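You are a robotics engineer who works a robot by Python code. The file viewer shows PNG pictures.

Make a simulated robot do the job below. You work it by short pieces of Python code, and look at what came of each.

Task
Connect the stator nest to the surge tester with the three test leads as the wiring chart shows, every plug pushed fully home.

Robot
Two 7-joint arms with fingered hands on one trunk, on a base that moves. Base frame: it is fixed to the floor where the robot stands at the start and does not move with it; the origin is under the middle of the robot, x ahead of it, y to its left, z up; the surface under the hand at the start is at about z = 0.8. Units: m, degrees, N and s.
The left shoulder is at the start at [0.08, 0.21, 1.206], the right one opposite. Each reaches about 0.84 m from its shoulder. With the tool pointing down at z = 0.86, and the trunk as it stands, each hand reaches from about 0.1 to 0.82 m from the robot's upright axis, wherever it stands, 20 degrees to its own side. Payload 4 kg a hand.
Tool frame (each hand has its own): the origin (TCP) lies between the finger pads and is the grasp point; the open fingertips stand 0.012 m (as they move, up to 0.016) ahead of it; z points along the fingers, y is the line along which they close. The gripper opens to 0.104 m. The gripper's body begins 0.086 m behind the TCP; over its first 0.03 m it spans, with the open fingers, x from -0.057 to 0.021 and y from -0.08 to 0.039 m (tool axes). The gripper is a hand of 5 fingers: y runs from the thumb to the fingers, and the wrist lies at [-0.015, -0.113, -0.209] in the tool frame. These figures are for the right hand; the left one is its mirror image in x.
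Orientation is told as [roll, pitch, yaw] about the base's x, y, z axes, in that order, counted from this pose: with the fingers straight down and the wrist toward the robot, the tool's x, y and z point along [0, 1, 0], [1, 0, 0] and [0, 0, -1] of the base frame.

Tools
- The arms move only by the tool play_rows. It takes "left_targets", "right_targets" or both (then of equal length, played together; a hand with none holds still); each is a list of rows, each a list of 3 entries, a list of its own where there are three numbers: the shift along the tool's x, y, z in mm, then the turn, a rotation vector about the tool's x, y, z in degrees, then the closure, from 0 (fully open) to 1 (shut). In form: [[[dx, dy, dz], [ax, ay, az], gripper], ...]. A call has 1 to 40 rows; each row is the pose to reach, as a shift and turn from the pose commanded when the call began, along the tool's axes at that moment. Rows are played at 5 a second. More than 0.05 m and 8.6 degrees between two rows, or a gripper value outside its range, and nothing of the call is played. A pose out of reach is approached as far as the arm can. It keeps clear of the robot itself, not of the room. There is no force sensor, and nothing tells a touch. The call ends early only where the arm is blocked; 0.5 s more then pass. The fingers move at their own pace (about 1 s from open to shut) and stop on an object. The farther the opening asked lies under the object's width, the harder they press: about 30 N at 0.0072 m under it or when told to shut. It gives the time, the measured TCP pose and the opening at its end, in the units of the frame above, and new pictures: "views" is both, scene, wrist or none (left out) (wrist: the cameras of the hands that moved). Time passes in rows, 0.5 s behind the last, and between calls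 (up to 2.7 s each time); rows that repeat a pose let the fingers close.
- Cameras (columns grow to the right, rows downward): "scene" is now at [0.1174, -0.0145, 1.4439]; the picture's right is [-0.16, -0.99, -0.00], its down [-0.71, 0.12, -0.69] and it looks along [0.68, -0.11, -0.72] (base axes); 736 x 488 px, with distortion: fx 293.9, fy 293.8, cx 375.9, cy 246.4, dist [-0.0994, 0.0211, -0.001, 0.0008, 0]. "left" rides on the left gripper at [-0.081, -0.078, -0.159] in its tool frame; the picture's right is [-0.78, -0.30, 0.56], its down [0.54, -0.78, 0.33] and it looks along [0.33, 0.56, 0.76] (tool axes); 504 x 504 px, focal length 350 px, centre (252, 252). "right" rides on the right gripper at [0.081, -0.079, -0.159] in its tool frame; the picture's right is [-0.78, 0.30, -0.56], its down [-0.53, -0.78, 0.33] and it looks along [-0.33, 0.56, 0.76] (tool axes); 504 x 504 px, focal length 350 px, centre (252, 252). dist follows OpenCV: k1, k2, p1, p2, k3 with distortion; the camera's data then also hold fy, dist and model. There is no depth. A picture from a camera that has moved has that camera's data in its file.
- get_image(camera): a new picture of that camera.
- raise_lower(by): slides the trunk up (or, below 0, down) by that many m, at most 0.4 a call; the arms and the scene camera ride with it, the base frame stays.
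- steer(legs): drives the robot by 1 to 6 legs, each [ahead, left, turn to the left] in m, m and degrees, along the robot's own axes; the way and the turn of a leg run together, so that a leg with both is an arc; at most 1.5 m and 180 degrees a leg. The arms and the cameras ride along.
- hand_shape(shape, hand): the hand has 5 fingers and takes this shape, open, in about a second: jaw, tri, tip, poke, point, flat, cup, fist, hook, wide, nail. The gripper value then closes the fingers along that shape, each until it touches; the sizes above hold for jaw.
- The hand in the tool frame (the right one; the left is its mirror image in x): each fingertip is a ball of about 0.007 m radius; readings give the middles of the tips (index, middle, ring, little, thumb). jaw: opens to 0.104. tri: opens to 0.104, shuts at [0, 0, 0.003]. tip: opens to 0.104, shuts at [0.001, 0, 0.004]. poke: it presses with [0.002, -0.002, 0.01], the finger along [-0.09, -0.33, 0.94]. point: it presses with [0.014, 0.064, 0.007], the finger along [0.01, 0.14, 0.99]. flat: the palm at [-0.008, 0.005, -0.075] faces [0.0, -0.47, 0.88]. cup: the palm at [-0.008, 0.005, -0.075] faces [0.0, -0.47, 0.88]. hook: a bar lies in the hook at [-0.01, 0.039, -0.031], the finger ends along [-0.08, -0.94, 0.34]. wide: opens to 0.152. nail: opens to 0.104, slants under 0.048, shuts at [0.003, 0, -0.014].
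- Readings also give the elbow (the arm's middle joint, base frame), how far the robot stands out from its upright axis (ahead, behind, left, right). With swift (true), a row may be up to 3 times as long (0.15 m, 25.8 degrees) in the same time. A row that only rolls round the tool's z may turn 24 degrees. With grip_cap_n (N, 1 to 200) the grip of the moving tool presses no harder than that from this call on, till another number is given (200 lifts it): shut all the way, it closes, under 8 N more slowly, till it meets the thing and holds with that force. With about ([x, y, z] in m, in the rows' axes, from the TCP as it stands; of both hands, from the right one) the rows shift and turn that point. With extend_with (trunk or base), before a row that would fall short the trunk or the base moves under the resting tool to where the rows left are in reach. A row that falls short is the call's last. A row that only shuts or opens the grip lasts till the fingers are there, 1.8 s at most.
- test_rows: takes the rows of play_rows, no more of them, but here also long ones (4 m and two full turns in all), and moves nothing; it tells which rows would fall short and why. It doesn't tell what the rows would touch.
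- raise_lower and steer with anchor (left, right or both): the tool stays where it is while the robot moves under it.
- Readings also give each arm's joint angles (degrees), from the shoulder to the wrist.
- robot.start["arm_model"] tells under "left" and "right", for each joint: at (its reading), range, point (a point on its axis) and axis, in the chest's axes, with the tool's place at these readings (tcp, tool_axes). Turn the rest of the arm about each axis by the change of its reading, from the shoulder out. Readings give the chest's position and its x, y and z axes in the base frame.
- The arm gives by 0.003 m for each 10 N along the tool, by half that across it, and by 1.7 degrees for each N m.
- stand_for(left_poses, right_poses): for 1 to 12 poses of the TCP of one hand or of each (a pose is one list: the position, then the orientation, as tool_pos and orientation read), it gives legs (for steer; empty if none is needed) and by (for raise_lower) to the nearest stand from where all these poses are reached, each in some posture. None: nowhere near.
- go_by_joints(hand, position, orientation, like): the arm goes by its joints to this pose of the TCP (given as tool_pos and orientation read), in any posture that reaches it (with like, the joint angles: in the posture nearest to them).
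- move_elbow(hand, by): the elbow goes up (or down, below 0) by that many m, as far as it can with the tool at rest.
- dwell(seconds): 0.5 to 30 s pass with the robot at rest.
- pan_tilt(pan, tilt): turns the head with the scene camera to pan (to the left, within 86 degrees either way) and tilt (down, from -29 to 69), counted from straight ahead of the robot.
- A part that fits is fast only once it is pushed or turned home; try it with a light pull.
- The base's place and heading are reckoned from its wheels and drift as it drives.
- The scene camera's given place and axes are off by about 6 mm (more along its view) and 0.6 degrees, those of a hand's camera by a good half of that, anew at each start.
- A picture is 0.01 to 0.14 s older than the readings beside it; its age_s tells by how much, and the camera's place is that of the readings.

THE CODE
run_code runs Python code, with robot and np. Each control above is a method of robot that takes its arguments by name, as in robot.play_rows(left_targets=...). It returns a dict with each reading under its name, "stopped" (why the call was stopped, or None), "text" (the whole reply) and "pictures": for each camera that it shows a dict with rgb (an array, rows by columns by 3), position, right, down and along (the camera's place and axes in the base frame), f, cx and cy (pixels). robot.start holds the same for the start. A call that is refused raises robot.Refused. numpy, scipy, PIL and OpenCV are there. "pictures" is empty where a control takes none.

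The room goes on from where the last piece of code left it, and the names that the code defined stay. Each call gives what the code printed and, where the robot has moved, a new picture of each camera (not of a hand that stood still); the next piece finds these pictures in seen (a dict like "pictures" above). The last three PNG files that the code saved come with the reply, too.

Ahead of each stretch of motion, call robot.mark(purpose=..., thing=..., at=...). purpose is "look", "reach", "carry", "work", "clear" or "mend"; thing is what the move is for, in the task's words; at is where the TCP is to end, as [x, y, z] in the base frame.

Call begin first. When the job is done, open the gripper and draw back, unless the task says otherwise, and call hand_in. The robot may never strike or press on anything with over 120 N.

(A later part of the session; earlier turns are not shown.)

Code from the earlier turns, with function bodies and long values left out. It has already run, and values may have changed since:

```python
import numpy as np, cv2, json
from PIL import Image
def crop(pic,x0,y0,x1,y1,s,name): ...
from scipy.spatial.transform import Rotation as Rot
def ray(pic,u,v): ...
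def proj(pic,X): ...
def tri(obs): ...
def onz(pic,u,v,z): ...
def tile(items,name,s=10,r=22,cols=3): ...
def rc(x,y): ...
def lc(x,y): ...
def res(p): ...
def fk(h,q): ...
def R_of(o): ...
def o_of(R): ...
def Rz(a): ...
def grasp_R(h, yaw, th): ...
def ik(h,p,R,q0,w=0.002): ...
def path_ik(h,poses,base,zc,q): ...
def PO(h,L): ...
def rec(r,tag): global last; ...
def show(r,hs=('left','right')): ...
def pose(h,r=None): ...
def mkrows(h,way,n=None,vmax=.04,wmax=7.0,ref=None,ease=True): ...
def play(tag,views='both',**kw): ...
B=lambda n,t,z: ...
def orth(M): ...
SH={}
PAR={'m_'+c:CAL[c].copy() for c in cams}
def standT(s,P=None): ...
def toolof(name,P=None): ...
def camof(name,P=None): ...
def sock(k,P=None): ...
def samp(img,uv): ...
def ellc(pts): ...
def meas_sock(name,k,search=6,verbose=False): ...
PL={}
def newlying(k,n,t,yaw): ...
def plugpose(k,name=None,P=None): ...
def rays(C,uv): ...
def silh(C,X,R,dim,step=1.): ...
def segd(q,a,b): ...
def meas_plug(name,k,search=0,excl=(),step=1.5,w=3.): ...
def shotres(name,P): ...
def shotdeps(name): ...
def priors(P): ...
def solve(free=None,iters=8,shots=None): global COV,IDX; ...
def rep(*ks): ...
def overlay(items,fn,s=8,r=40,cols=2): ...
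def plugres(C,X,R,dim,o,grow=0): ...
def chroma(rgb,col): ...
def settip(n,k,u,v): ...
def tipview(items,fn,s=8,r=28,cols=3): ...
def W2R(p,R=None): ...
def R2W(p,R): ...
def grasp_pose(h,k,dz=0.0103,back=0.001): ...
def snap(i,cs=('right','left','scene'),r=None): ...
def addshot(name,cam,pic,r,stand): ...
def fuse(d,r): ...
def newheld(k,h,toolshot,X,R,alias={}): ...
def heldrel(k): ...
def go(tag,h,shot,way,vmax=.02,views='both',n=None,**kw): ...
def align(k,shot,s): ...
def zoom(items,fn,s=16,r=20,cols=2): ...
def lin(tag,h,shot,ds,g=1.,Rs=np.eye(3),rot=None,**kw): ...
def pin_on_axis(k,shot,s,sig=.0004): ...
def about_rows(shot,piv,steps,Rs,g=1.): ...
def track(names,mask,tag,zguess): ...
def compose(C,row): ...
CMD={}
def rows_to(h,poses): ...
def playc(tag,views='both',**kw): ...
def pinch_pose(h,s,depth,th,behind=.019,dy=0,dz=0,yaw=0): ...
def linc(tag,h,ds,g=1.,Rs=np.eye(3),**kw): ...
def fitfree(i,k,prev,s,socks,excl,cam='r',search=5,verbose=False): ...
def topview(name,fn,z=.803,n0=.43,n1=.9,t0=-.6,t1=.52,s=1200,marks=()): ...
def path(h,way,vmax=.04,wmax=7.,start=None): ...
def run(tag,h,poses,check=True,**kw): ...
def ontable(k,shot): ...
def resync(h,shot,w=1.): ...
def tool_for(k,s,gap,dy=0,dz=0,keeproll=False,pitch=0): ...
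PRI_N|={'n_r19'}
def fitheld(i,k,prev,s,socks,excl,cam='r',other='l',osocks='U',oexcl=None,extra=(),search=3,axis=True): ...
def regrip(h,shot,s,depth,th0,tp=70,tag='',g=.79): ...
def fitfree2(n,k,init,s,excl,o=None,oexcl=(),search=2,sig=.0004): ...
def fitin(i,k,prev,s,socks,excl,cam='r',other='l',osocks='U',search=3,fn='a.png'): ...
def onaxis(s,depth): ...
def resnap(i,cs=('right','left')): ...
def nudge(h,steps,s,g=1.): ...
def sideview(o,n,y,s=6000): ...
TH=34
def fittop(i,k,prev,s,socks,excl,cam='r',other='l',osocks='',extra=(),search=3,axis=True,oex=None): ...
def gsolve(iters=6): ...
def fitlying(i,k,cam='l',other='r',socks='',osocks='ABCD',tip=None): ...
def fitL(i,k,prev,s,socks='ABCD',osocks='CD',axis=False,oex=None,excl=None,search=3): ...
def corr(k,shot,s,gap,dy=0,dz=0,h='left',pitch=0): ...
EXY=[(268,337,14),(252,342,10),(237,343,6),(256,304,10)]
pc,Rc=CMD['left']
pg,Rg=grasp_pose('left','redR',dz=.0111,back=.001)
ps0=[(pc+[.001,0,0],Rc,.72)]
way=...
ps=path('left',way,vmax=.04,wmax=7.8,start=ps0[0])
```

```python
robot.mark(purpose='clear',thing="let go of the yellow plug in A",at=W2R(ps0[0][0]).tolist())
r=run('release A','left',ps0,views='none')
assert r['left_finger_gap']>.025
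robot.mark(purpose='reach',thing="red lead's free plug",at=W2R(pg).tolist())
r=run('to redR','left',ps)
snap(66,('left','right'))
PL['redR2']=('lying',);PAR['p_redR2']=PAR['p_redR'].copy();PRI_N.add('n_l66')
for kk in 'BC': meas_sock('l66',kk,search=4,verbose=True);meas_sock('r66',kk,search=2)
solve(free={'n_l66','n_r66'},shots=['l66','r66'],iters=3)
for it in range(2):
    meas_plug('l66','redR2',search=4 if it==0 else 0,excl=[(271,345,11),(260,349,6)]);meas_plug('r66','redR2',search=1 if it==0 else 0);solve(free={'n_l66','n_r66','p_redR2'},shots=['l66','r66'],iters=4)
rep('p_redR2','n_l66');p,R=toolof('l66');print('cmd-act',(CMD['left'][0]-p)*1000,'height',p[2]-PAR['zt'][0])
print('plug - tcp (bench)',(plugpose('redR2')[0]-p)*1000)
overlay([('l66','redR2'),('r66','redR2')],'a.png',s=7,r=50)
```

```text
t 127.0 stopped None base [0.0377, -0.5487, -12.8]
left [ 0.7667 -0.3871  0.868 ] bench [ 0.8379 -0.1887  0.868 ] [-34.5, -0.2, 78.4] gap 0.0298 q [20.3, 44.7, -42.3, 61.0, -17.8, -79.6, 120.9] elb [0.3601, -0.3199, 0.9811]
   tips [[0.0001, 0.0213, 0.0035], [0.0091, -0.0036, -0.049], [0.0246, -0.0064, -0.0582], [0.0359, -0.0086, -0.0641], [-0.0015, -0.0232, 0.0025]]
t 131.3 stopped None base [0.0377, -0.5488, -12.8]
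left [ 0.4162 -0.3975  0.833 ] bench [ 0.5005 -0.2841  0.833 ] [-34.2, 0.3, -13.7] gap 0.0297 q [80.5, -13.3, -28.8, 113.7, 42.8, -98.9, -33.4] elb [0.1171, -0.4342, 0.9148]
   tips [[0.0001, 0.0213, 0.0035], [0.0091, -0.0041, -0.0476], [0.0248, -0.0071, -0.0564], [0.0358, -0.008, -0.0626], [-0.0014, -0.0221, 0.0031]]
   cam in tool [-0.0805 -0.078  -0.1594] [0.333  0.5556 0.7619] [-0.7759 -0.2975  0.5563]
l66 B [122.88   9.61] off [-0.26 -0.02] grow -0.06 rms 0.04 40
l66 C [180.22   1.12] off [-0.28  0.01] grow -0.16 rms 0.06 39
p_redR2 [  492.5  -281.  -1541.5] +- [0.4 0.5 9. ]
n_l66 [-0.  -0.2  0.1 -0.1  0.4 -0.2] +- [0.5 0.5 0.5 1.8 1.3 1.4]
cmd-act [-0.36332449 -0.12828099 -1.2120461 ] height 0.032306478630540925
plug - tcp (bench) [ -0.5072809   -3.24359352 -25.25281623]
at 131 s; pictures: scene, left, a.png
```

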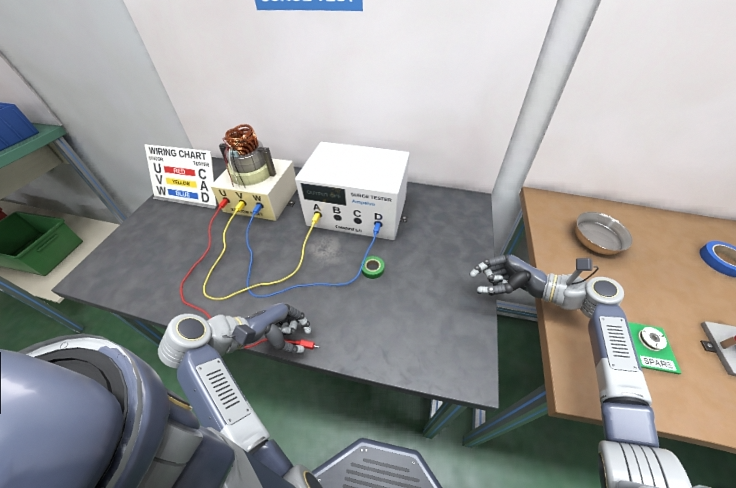

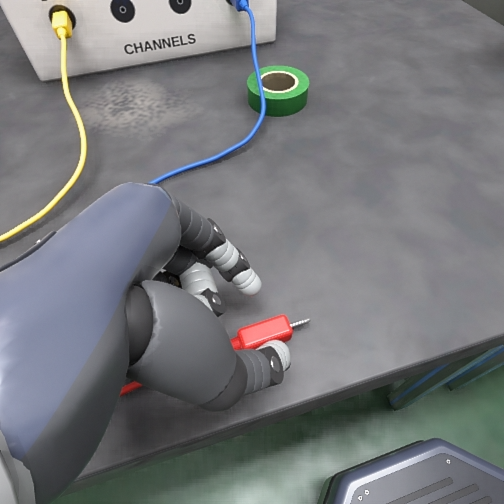

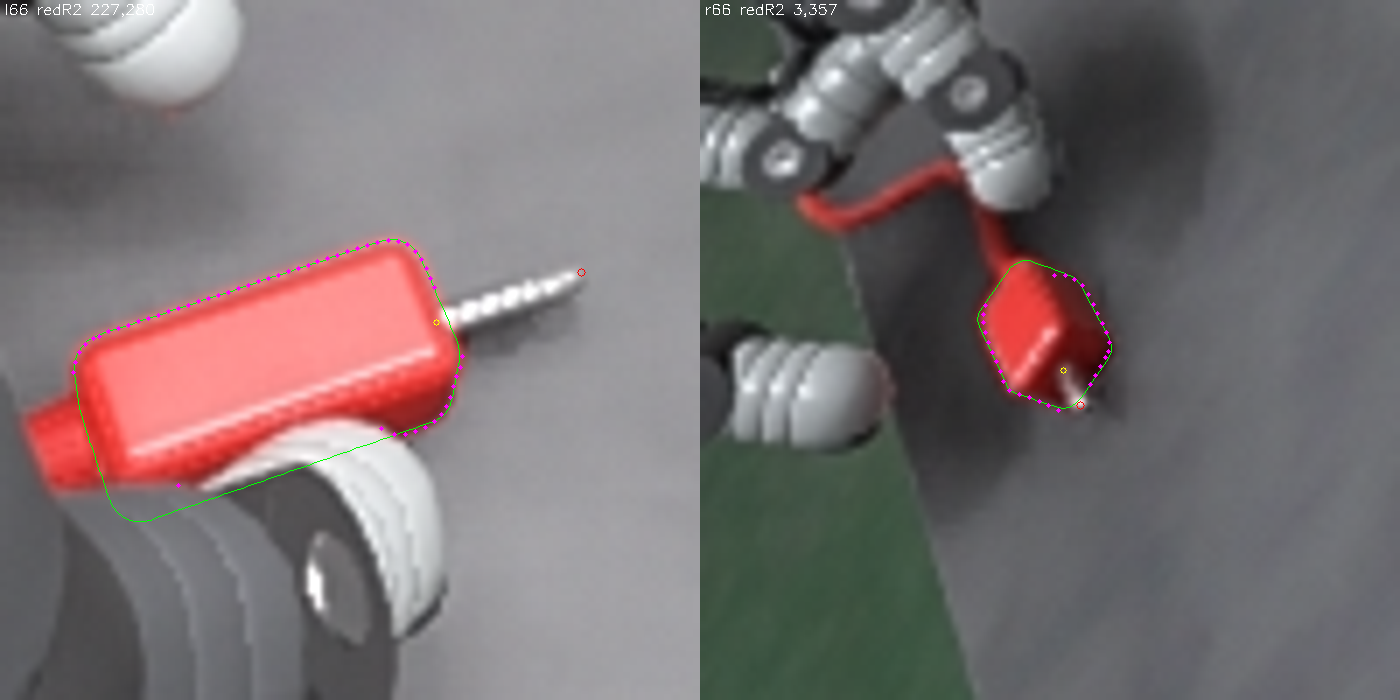

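```python
r=linc('down redR','left',[[-.3,-.8,-13],[-.4,-1.1,-21.2]],g=.72,views='both')
snap(67,('left','right'));PRI_N.add('n_l67')
for it in range(2):
    meas_plug('l67','redR2',search=2 if it==0 else 0);solve(free={'n_l67'},shots=['l67'],iters=4)
p,R=toolof('l67');e=(plugpose('redR2')[0]-p)*1000;print('plug - tcp',e,'height',p[2]-PAR['zt'][0])
if abs(e[0])<1.5 and -4<e[1]<-.5 and -4.7<e[2]<-2.5:
    r=linc('close redR','left',[[0,0,0]],g=1.,grip_cap_n=20);snap(68,('left','right'))
    tile([(camof('l68'),265,320),(camof('r68'),55,400)],'a.png',s=6,r=55,cols=2)
```

```text
t 132.1 stopped None base [0.0377, -0.5487, -12.8]
left [ 0.4147 -0.3971  0.8121] bench [ 0.4989 -0.2841  0.8121] [-34.2, 0.3, -13.7] gap 0.0297 q [80.2, -14.9, -27.3, 110.6, 42.1, -96.4, -37.4] elb [0.1185, -0.4403, 0.918]
   tips [[0.0001, 0.0213, 0.0035], [0.0091, -0.0041, -0.0476], [0.0248, -0.0071, -0.0564], [0.0358, -0.008, -0.0626], [-0.0014, -0.0221, 0.0031]]
   cam in tool [-0.0805 -0.0788 -0.1586] [0.3332 0.5576 0.7604] [-0.7767 -0.2949  0.5567]
plug - tcp [ 0.8174295  -2.11025757 -3.59589306] height 0.010649555457989957
t 132.8 stopped None base [0.0377, -0.5487, -12.8]
left [ 0.4147 -0.3973  0.8123] bench [ 0.499  -0.2843  0.8123] [-34.2, 0.4, -13.7] gap 0.0146 q [80.2, -14.9, -27.3, 110.6, 42.1, -96.4, -37.4] elb [0.1185, -0.4403, 0.918]
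   tips [[-0.001, 0.0146, 0.0039], [0.0091, -0.0041, -0.0476], [0.0248, -0.0071, -0.0564], [0.0358, -0.008, -0.0626], [0.0001, -0.0152, 0.0033]]
   cam in tool [-0.0805 -0.079  -0.1585] [0.3331 0.5583 0.7598] [-0.7758 -0.2957  0.5574]
at 133 s; pictures: scene, left, a.png
```

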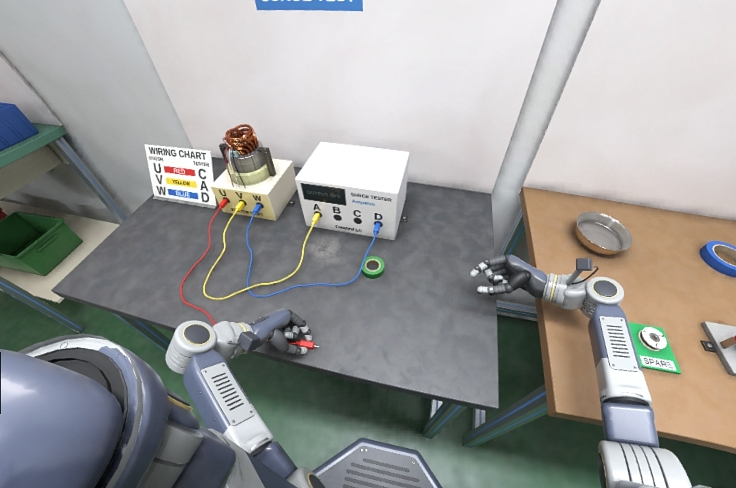

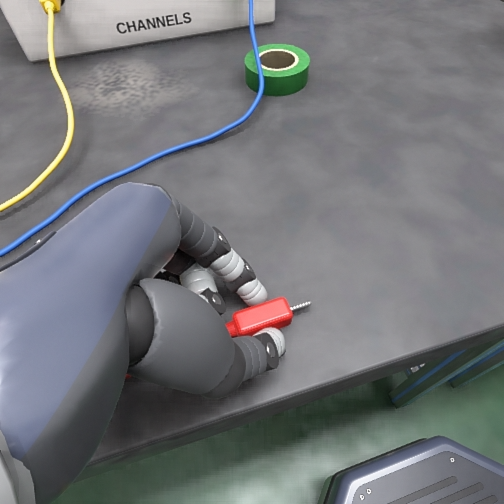

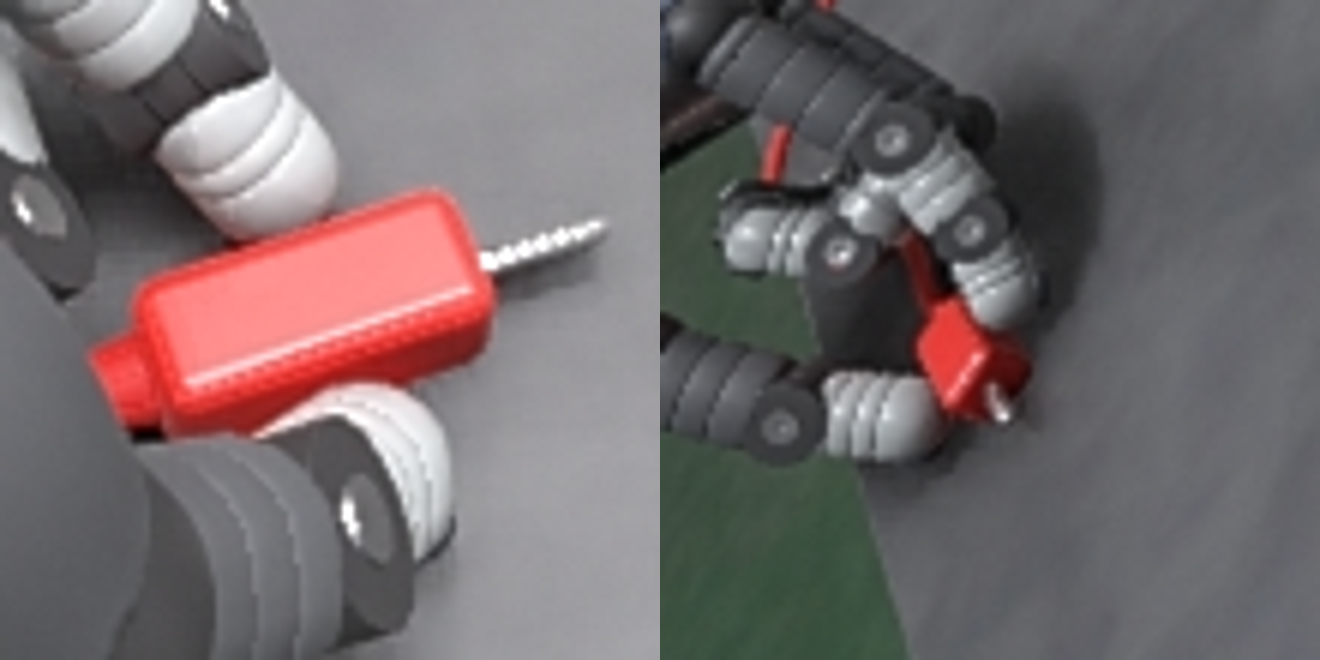

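```python
q=robot.dwell(seconds=.5);print(q['time_s'],q['left_finger_gap'],q['left_fingertips'][0],q['left_fingertips'][4],q['left_tool_pos'])
snap(69,('left','right'),r=dict(q,pictures={}))
tile([(camof('l69'),265,320),(camof('r69'),55,400)],'a.png',s=6,r=55,cols=2)
```

```text
133.4 0.0103 [-0.0013, 0.0109, 0.0038] [-0.0003, -0.0119, 0.003] [0.4149, -0.3973, 0.8122]
at 133 s; pictures: scene, a.png
```

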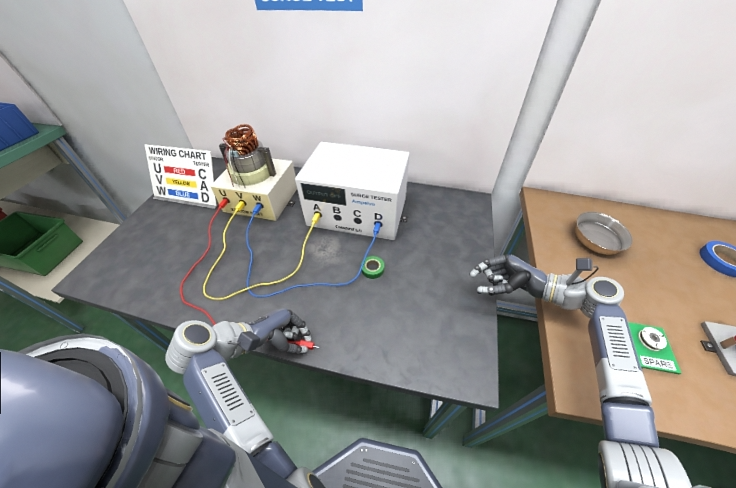

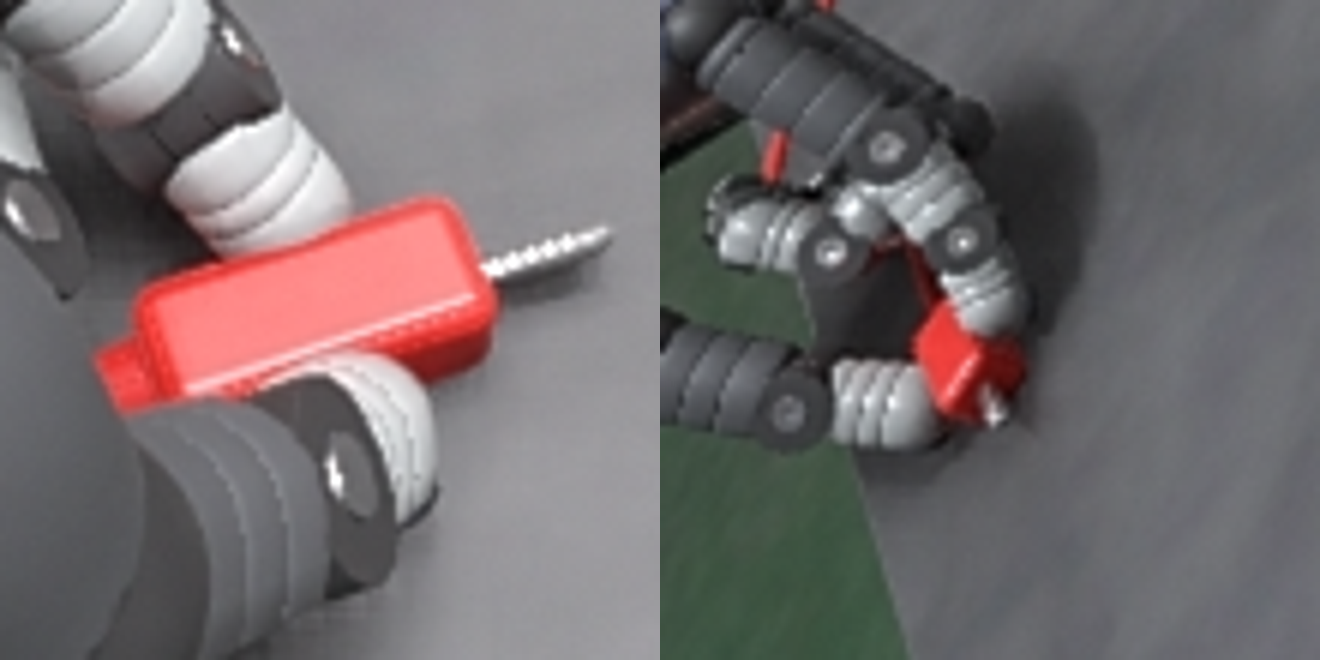

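```python
X,R=plugpose('redR2');PRI_N.add('n_l69');PAR['n_l69']=PAR['n_l67'].copy()
newheld('rC0','left','l69',X+np.array([-.002,0,-.0003]),Rz(-92),{'r69':'l69'});print(PAR['p_rC0']*1000)
pT,RT=tool_for('rC0','C',.011,keeproll=True)
print(pT,np.degrees(Rot.from_matrix(RT@grasp_R('left',0,TH).T).as_rotvec()))
pc,Rc=CMD['left']
way=[(pc+[0.003,0,.02],Rc,1.,.012),
     (np.array([.56,-.285,.88]),grasp_R('left',-72,TH),1.),
     (np.array([.66,-.295,.903]),grasp_R('left',-34,TH),1.),
     (np.array([.755,-.303,.885]),grasp_R('left',-6,TH),1.),
     (pT,RT,1.,.02)]
ps=path('left',way,vmax=.035,wmax=7.5)
print(len(ps));print(np.array([p for p,_,_ in ps]).round(3))
robot.mark(purpose='carry',thing="red lead's plug to tester socket C",at=W2R(pT).tolist())
r=run('carry redR','left',ps)
snap(70,('left','right'))
tile([(camof('l70'),285,315),(camof('r70'),180,185)],'c.png',s=7,r=50,cols=2)
Image.fromarray(camof('r70')['rgb'].astype(np.uint8)).resize((1008,1008),Image.BICUBIC).save('b.png')
```

```text
[ 0.57500154 -1.2910027   4.38909859  0.          0.          0.        ]
[ 0.80811149 -0.30475751  0.86353331] [ 0.00308124 -0.22438683  1.57345061]
16
[[ 0.493 -0.279  0.821]
 [ 0.498 -0.279  0.836]
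 [ 0.524 -0.282  0.859]
 [ 0.556 -0.285  0.878]
 [ 0.578 -0.287  0.886]
 [ 0.597 -0.289  0.893]
 [ 0.615 -0.291  0.898]
 [ 0.634 -0.292  0.901]
 [ 0.653 -0.294  0.903]
 [ 0.677 -0.297  0.902]
 [ 0.703 -0.299  0.898]
 [ 0.729 -0.301  0.892]
 [ 0.753 -0.303  0.886]
 [ 0.773 -0.304  0.879]
 [ 0.792 -0.304  0.872]
 [ 0.808 -0.305  0.864]]
t 137.1 stopped None base [0.0377, -0.5488, -12.8]
left [ 0.7171 -0.4963  0.8661] bench [ 0.8164 -0.3067  0.8661] [-34.1, 0.1, 78.1] gap 0.011 q [10.5, 46.6, -52.3, 63.0, -13.4, -92.1, 134.1] elb [0.3691, -0.3511, 0.9915]
   tips [[-0.0013, 0.0109, 0.0038], [0.009, -0.0021, -0.0589], [0.0244, -0.0042, -0.0658], [0.0372, -0.0057, -0.0715], [-0.0022, -0.0117, 0.0021]]
   cam in tool [-0.0795 -0.0788 -0.1574] [0.3346 0.5554 0.7614] [-0.7746 -0.2981  0.5578]
at 137 s; pictures: scene, left, c.png, b.png
```

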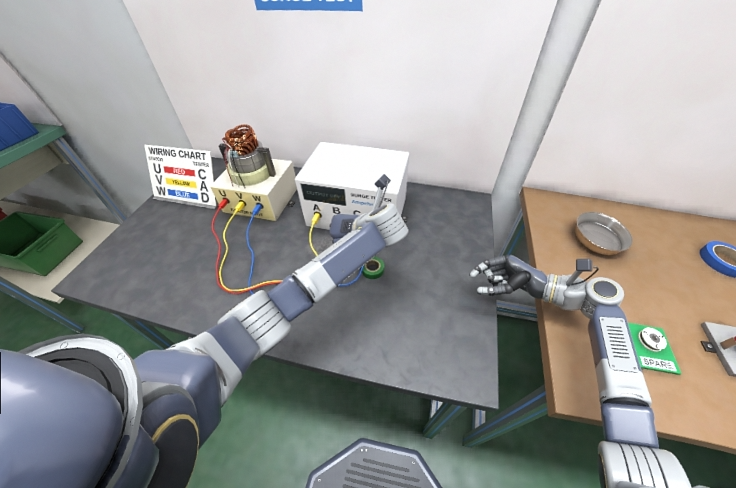

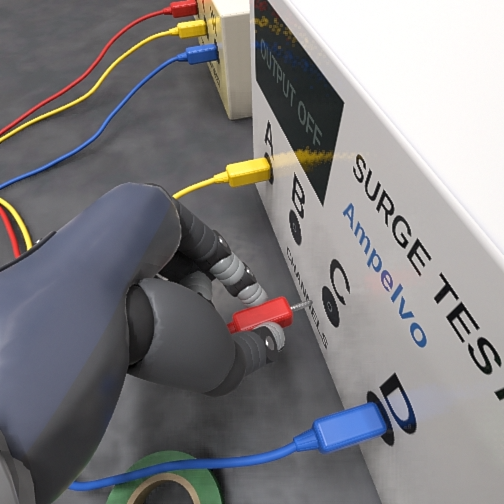

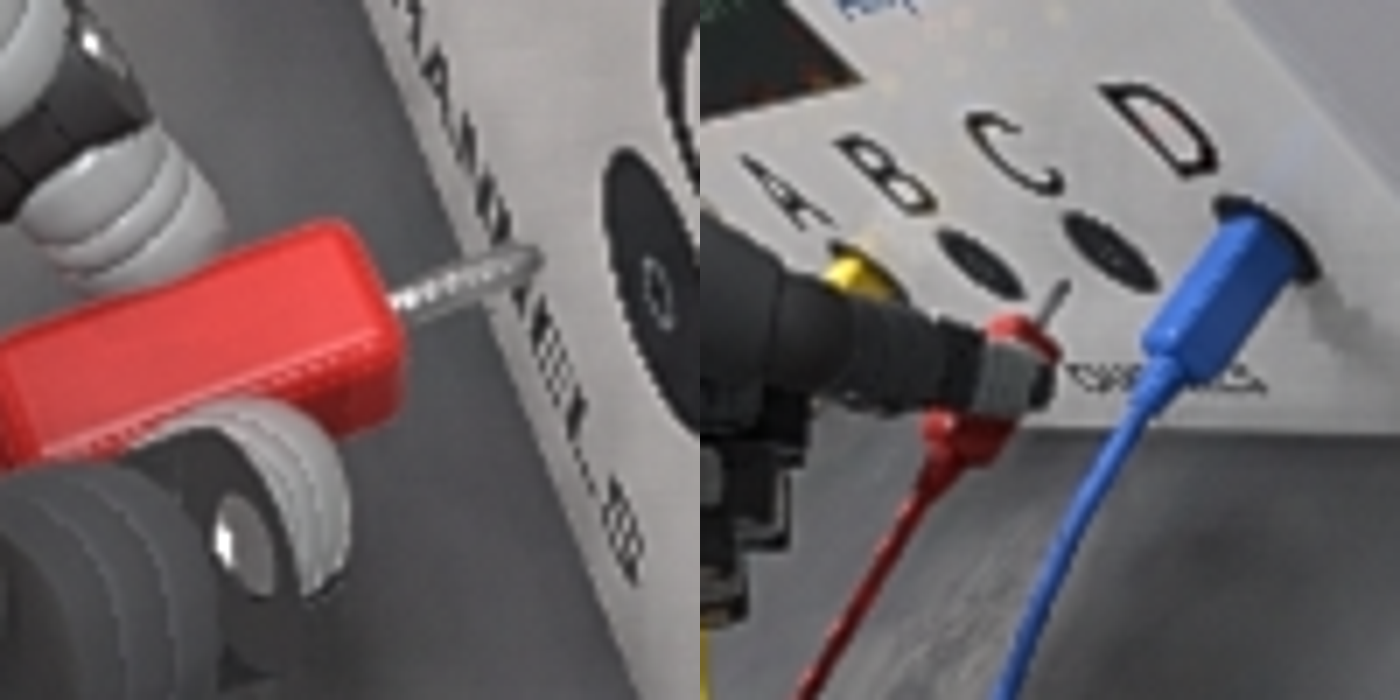

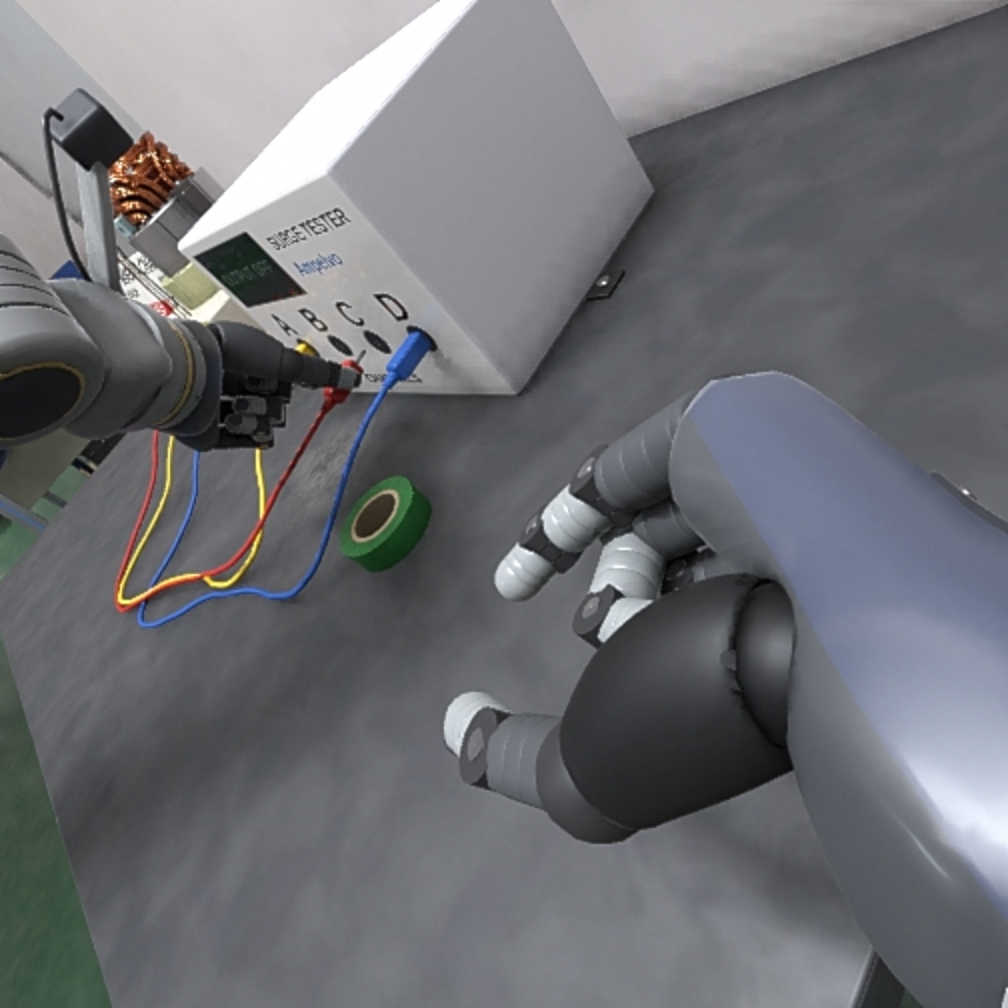

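```python
q=robot.dwell(seconds=.8);print(q['time_s'],q['left_finger_gap'],q['left_fingertips'][0],q['left_fingertips'][4],q['left_tool_pos'])
snap(71,('left','right'),r=dict(q,pictures={}))
tile([(camof('l70'),285,315),(camof('l71'),285,315)],'c.png',s=6,r=50,cols=2)
PL['rC0b']=PL['rC0'];PAR['p_rC0b']=PAR['p_rC0'].copy();PAR['p_rC0b'][5]+=np.radians(3)
EXR=[(268,337,14),(252,342,10),(237,343,6),(254,302,9)]
fitL(71,'rC1','rC0b','C',socks='BC',osocks='BC',excl=EXR,search=4)
```

```text
138.1 0.0107 [-0.0018, 0.0124, 0.0035] [-0.0022, -0.0117, 0.0021] [0.7168, -0.4958, 0.866]
p_rC1 [  0.4   0.1   4.5 -35.4 -45.8  22.7] +- [ 0.3  0.3  0.6 33.  29.1 16.8]
tip - socket (in, left, up) mm [-9.95  5.02  2.76] +- [0.2  0.52 1.  ] roll,pitch,yaw [-1.8 -2.5  4.2]
plug centre [-39.4   2.8   1.5] index [-38.5  15.2   3.5] thumb [-38.2  -8.9   5. ]
cmd-act [-1.  -1.4 -1.5] rot [ 0.06 -0.16  0.11]
at 138 s; pictures: scene, c.png, a.png, b.png
```

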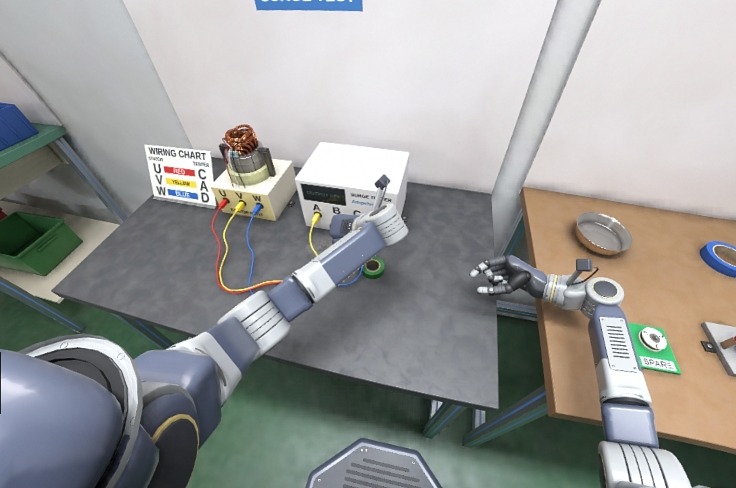

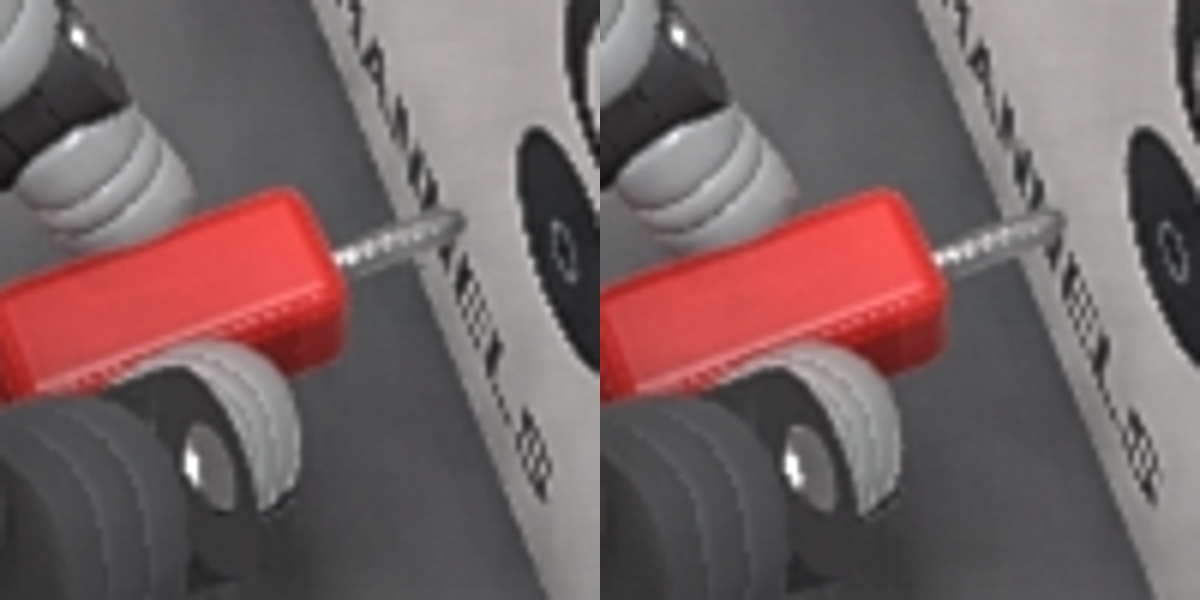

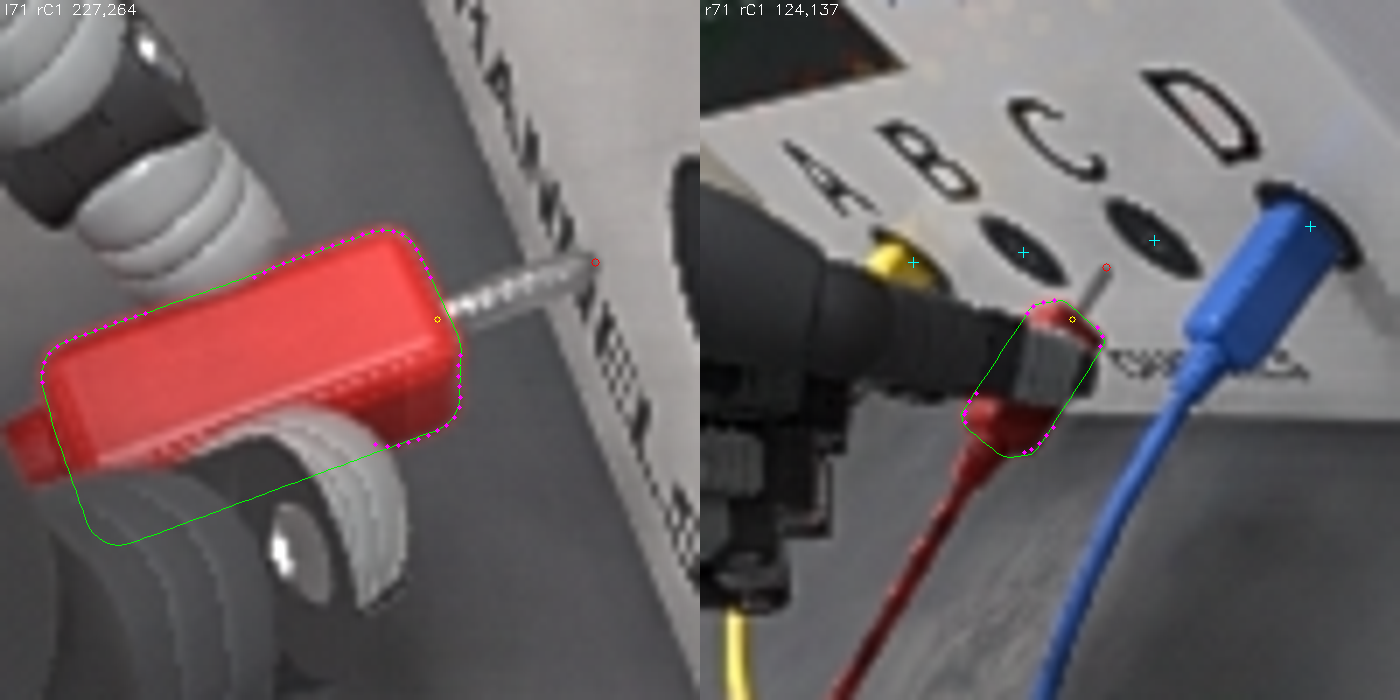

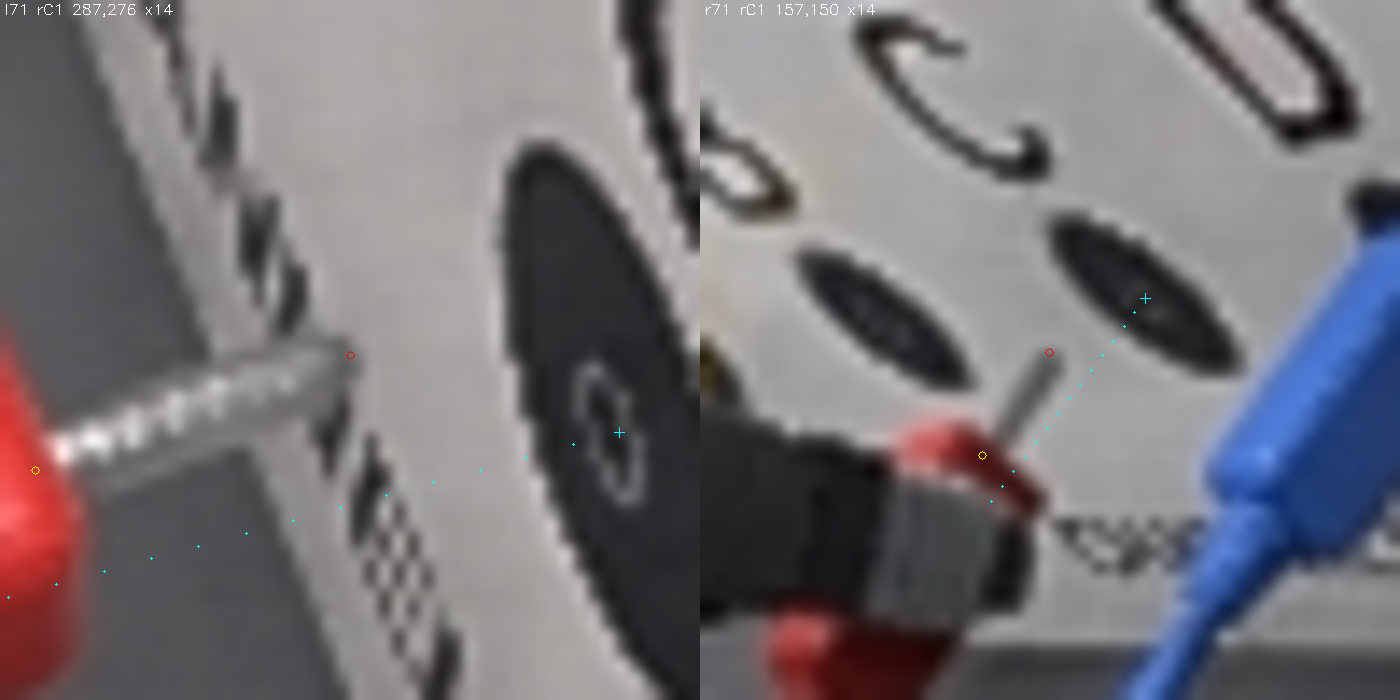

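```python
pT,RT=corr('rC1','l71','C',.0025,dy=.0001,dz=.0001,pitch=-.6);print((pT-CMD['left'][0])*1000)
ps=path('left',[(pT,RT,1.)],vmax=.004,wmax=3.2);print(len(ps))
robot.mark(purpose='work',thing="red lead's plug into tester socket C",at=W2R(pT).tolist())
r=run('align C','left',ps)
snap(72,('left','right'))
print(r['left_fingertips'])
fitL(72,'rC2','rC1','C',socks='BC',osocks='BC',excl=EXR,search=4)
```

```text
[ 7.45074674 -2.62220877 -1.63287997]
3
t 139.1 stopped None base [0.0377, -0.5487, -12.8]
left [ 0.7229 -0.4992  0.8626] bench [ 0.8227 -0.3081  0.8626] [-32.1, 0.0, 73.9] gap 0.0116 q [11.0, 47.2, -52.3, 62.2, -11.7, -89.3, 129.7] elb [0.3744, -0.3488, 0.9947]
   tips [[-0.0018, 0.0124, 0.0035], [0.009, -0.0021, -0.0589], [0.0244, -0.0042, -0.0658], [0.0372, -0.0057, -0.0715], [-0.001, -0.0122, 0.0023]]
   cam in tool [-0.0814 -0.0797 -0.1579] [0.3329 0.5566 0.7612] [-0.7764 -0.2962  0.5561]
[[-0.0018, 0.0124, 0.0035], [0.009, -0.0021, -0.0589], [0.0244, -0.0042, -0.0658], [0.0372, -0.0057, -0.0715], [-0.001, -0.0122, 0.0023]]
p_rC2 [  0.7   0.2   4.5 -22.9   2.2 -19. ] +- [ 0.3  0.3  0.6 34.  29.5 18.2]
tip - socket (in, left, up) mm [-2.7  -0.37 -1.37] +- [0.19 0.52 0.99] roll,pitch,yaw [-3.  -0.5 -0.9]
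plug centre [-32.2   0.1  -1.6] index [-30.1  12.2   0.6] thumb [-32.4 -12.3   1.2]
cmd-act [-1.1 -1.3 -0.3] rot [ 0.03 -0.23 -0.08]
at 139 s; pictures: scene, left, a.png, b.png
```

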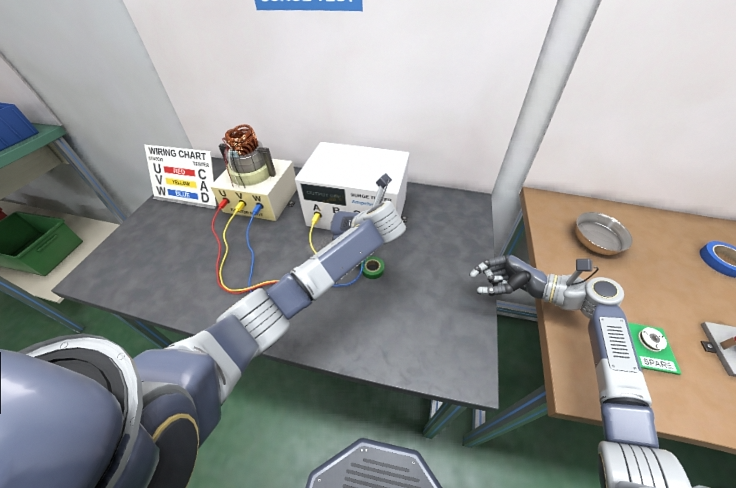

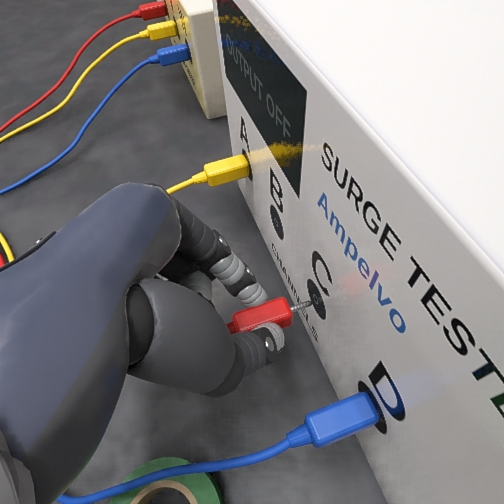

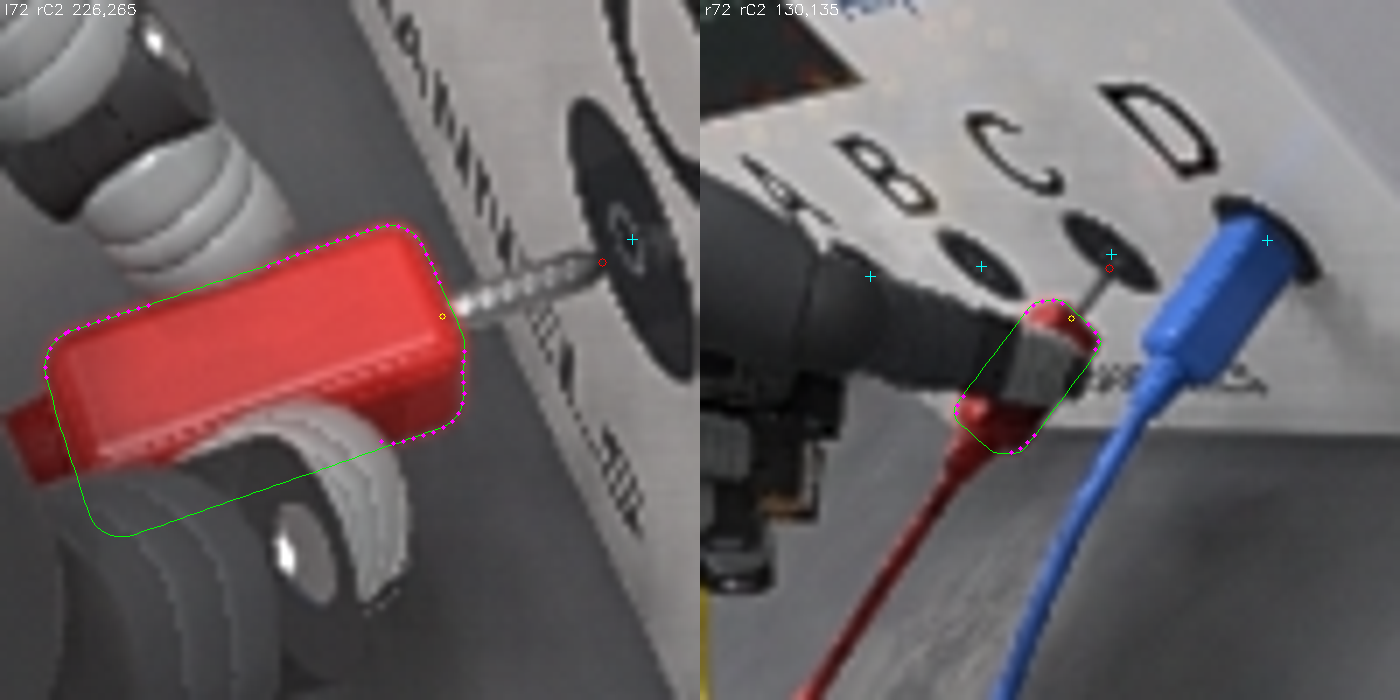

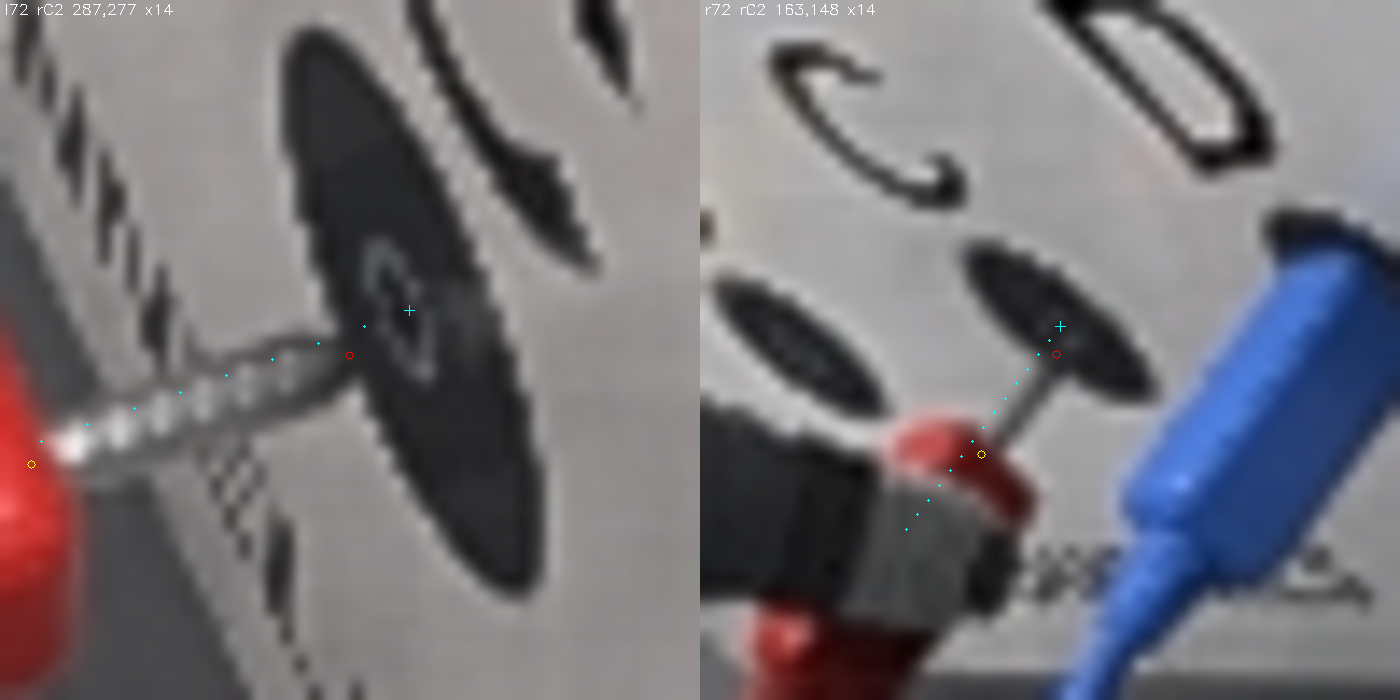

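```python
ps=nudge('left',[(.8,.2,1.5,.3,0),(3,.2,1.5,.3,0),(6.5,.1,1.5,.3,0)],'C')
r=run('enter C','left',ps)
snap(73,('left','right'))
fitL(73,'rC3','rC2','C',socks='B',osocks='',excl=EXR,search=3)
```

```text
t 140.2 stopped None base [0.0376, -0.5487, -12.8]
left [ 0.727  -0.4995  0.8646] bench [ 0.8268 -0.3073  0.8646] [-32.0, -0.2, 74.0] gap 0.0111 q [10.2, 48.1, -51.8, 60.3, -11.3, -88.8, 129.6] elb [0.3751, -0.3519, 0.9979]
   tips [[-0.0003, 0.011, 0.0042], [0.009, -0.0021, -0.0589], [0.0244, -0.0042, -0.0658], [0.0372, -0.0057, -0.0715], [0.0011, -0.0123, 0.0026]]
   cam in tool [-0.0795 -0.0783 -0.1568] [0.3349 0.5543 0.7619] [-0.7765 -0.2958  0.5564]
p_rC3 [   2.5    0.8    4.2   25.7   36.1 -109.3] +- [ 0.4  0.5  1.  35.6 31.4 19.8]
tip - socket (in, left, up) mm [-0.78 -2.17 -2.02] +- [0.3  0.69 1.27] roll,pitch,yaw [-1.4  1.5 -7.2]
plug centre [-30.1   1.5  -1.2] index [-27.3  11.6   0.2] thumb [-30.3 -11.6   0.8]
cmd-act [ 1.6 -2.   0.2] rot [-0.12 -0.35  0.17]
at 140 s; pictures: scene, left, a.png, b.png
```

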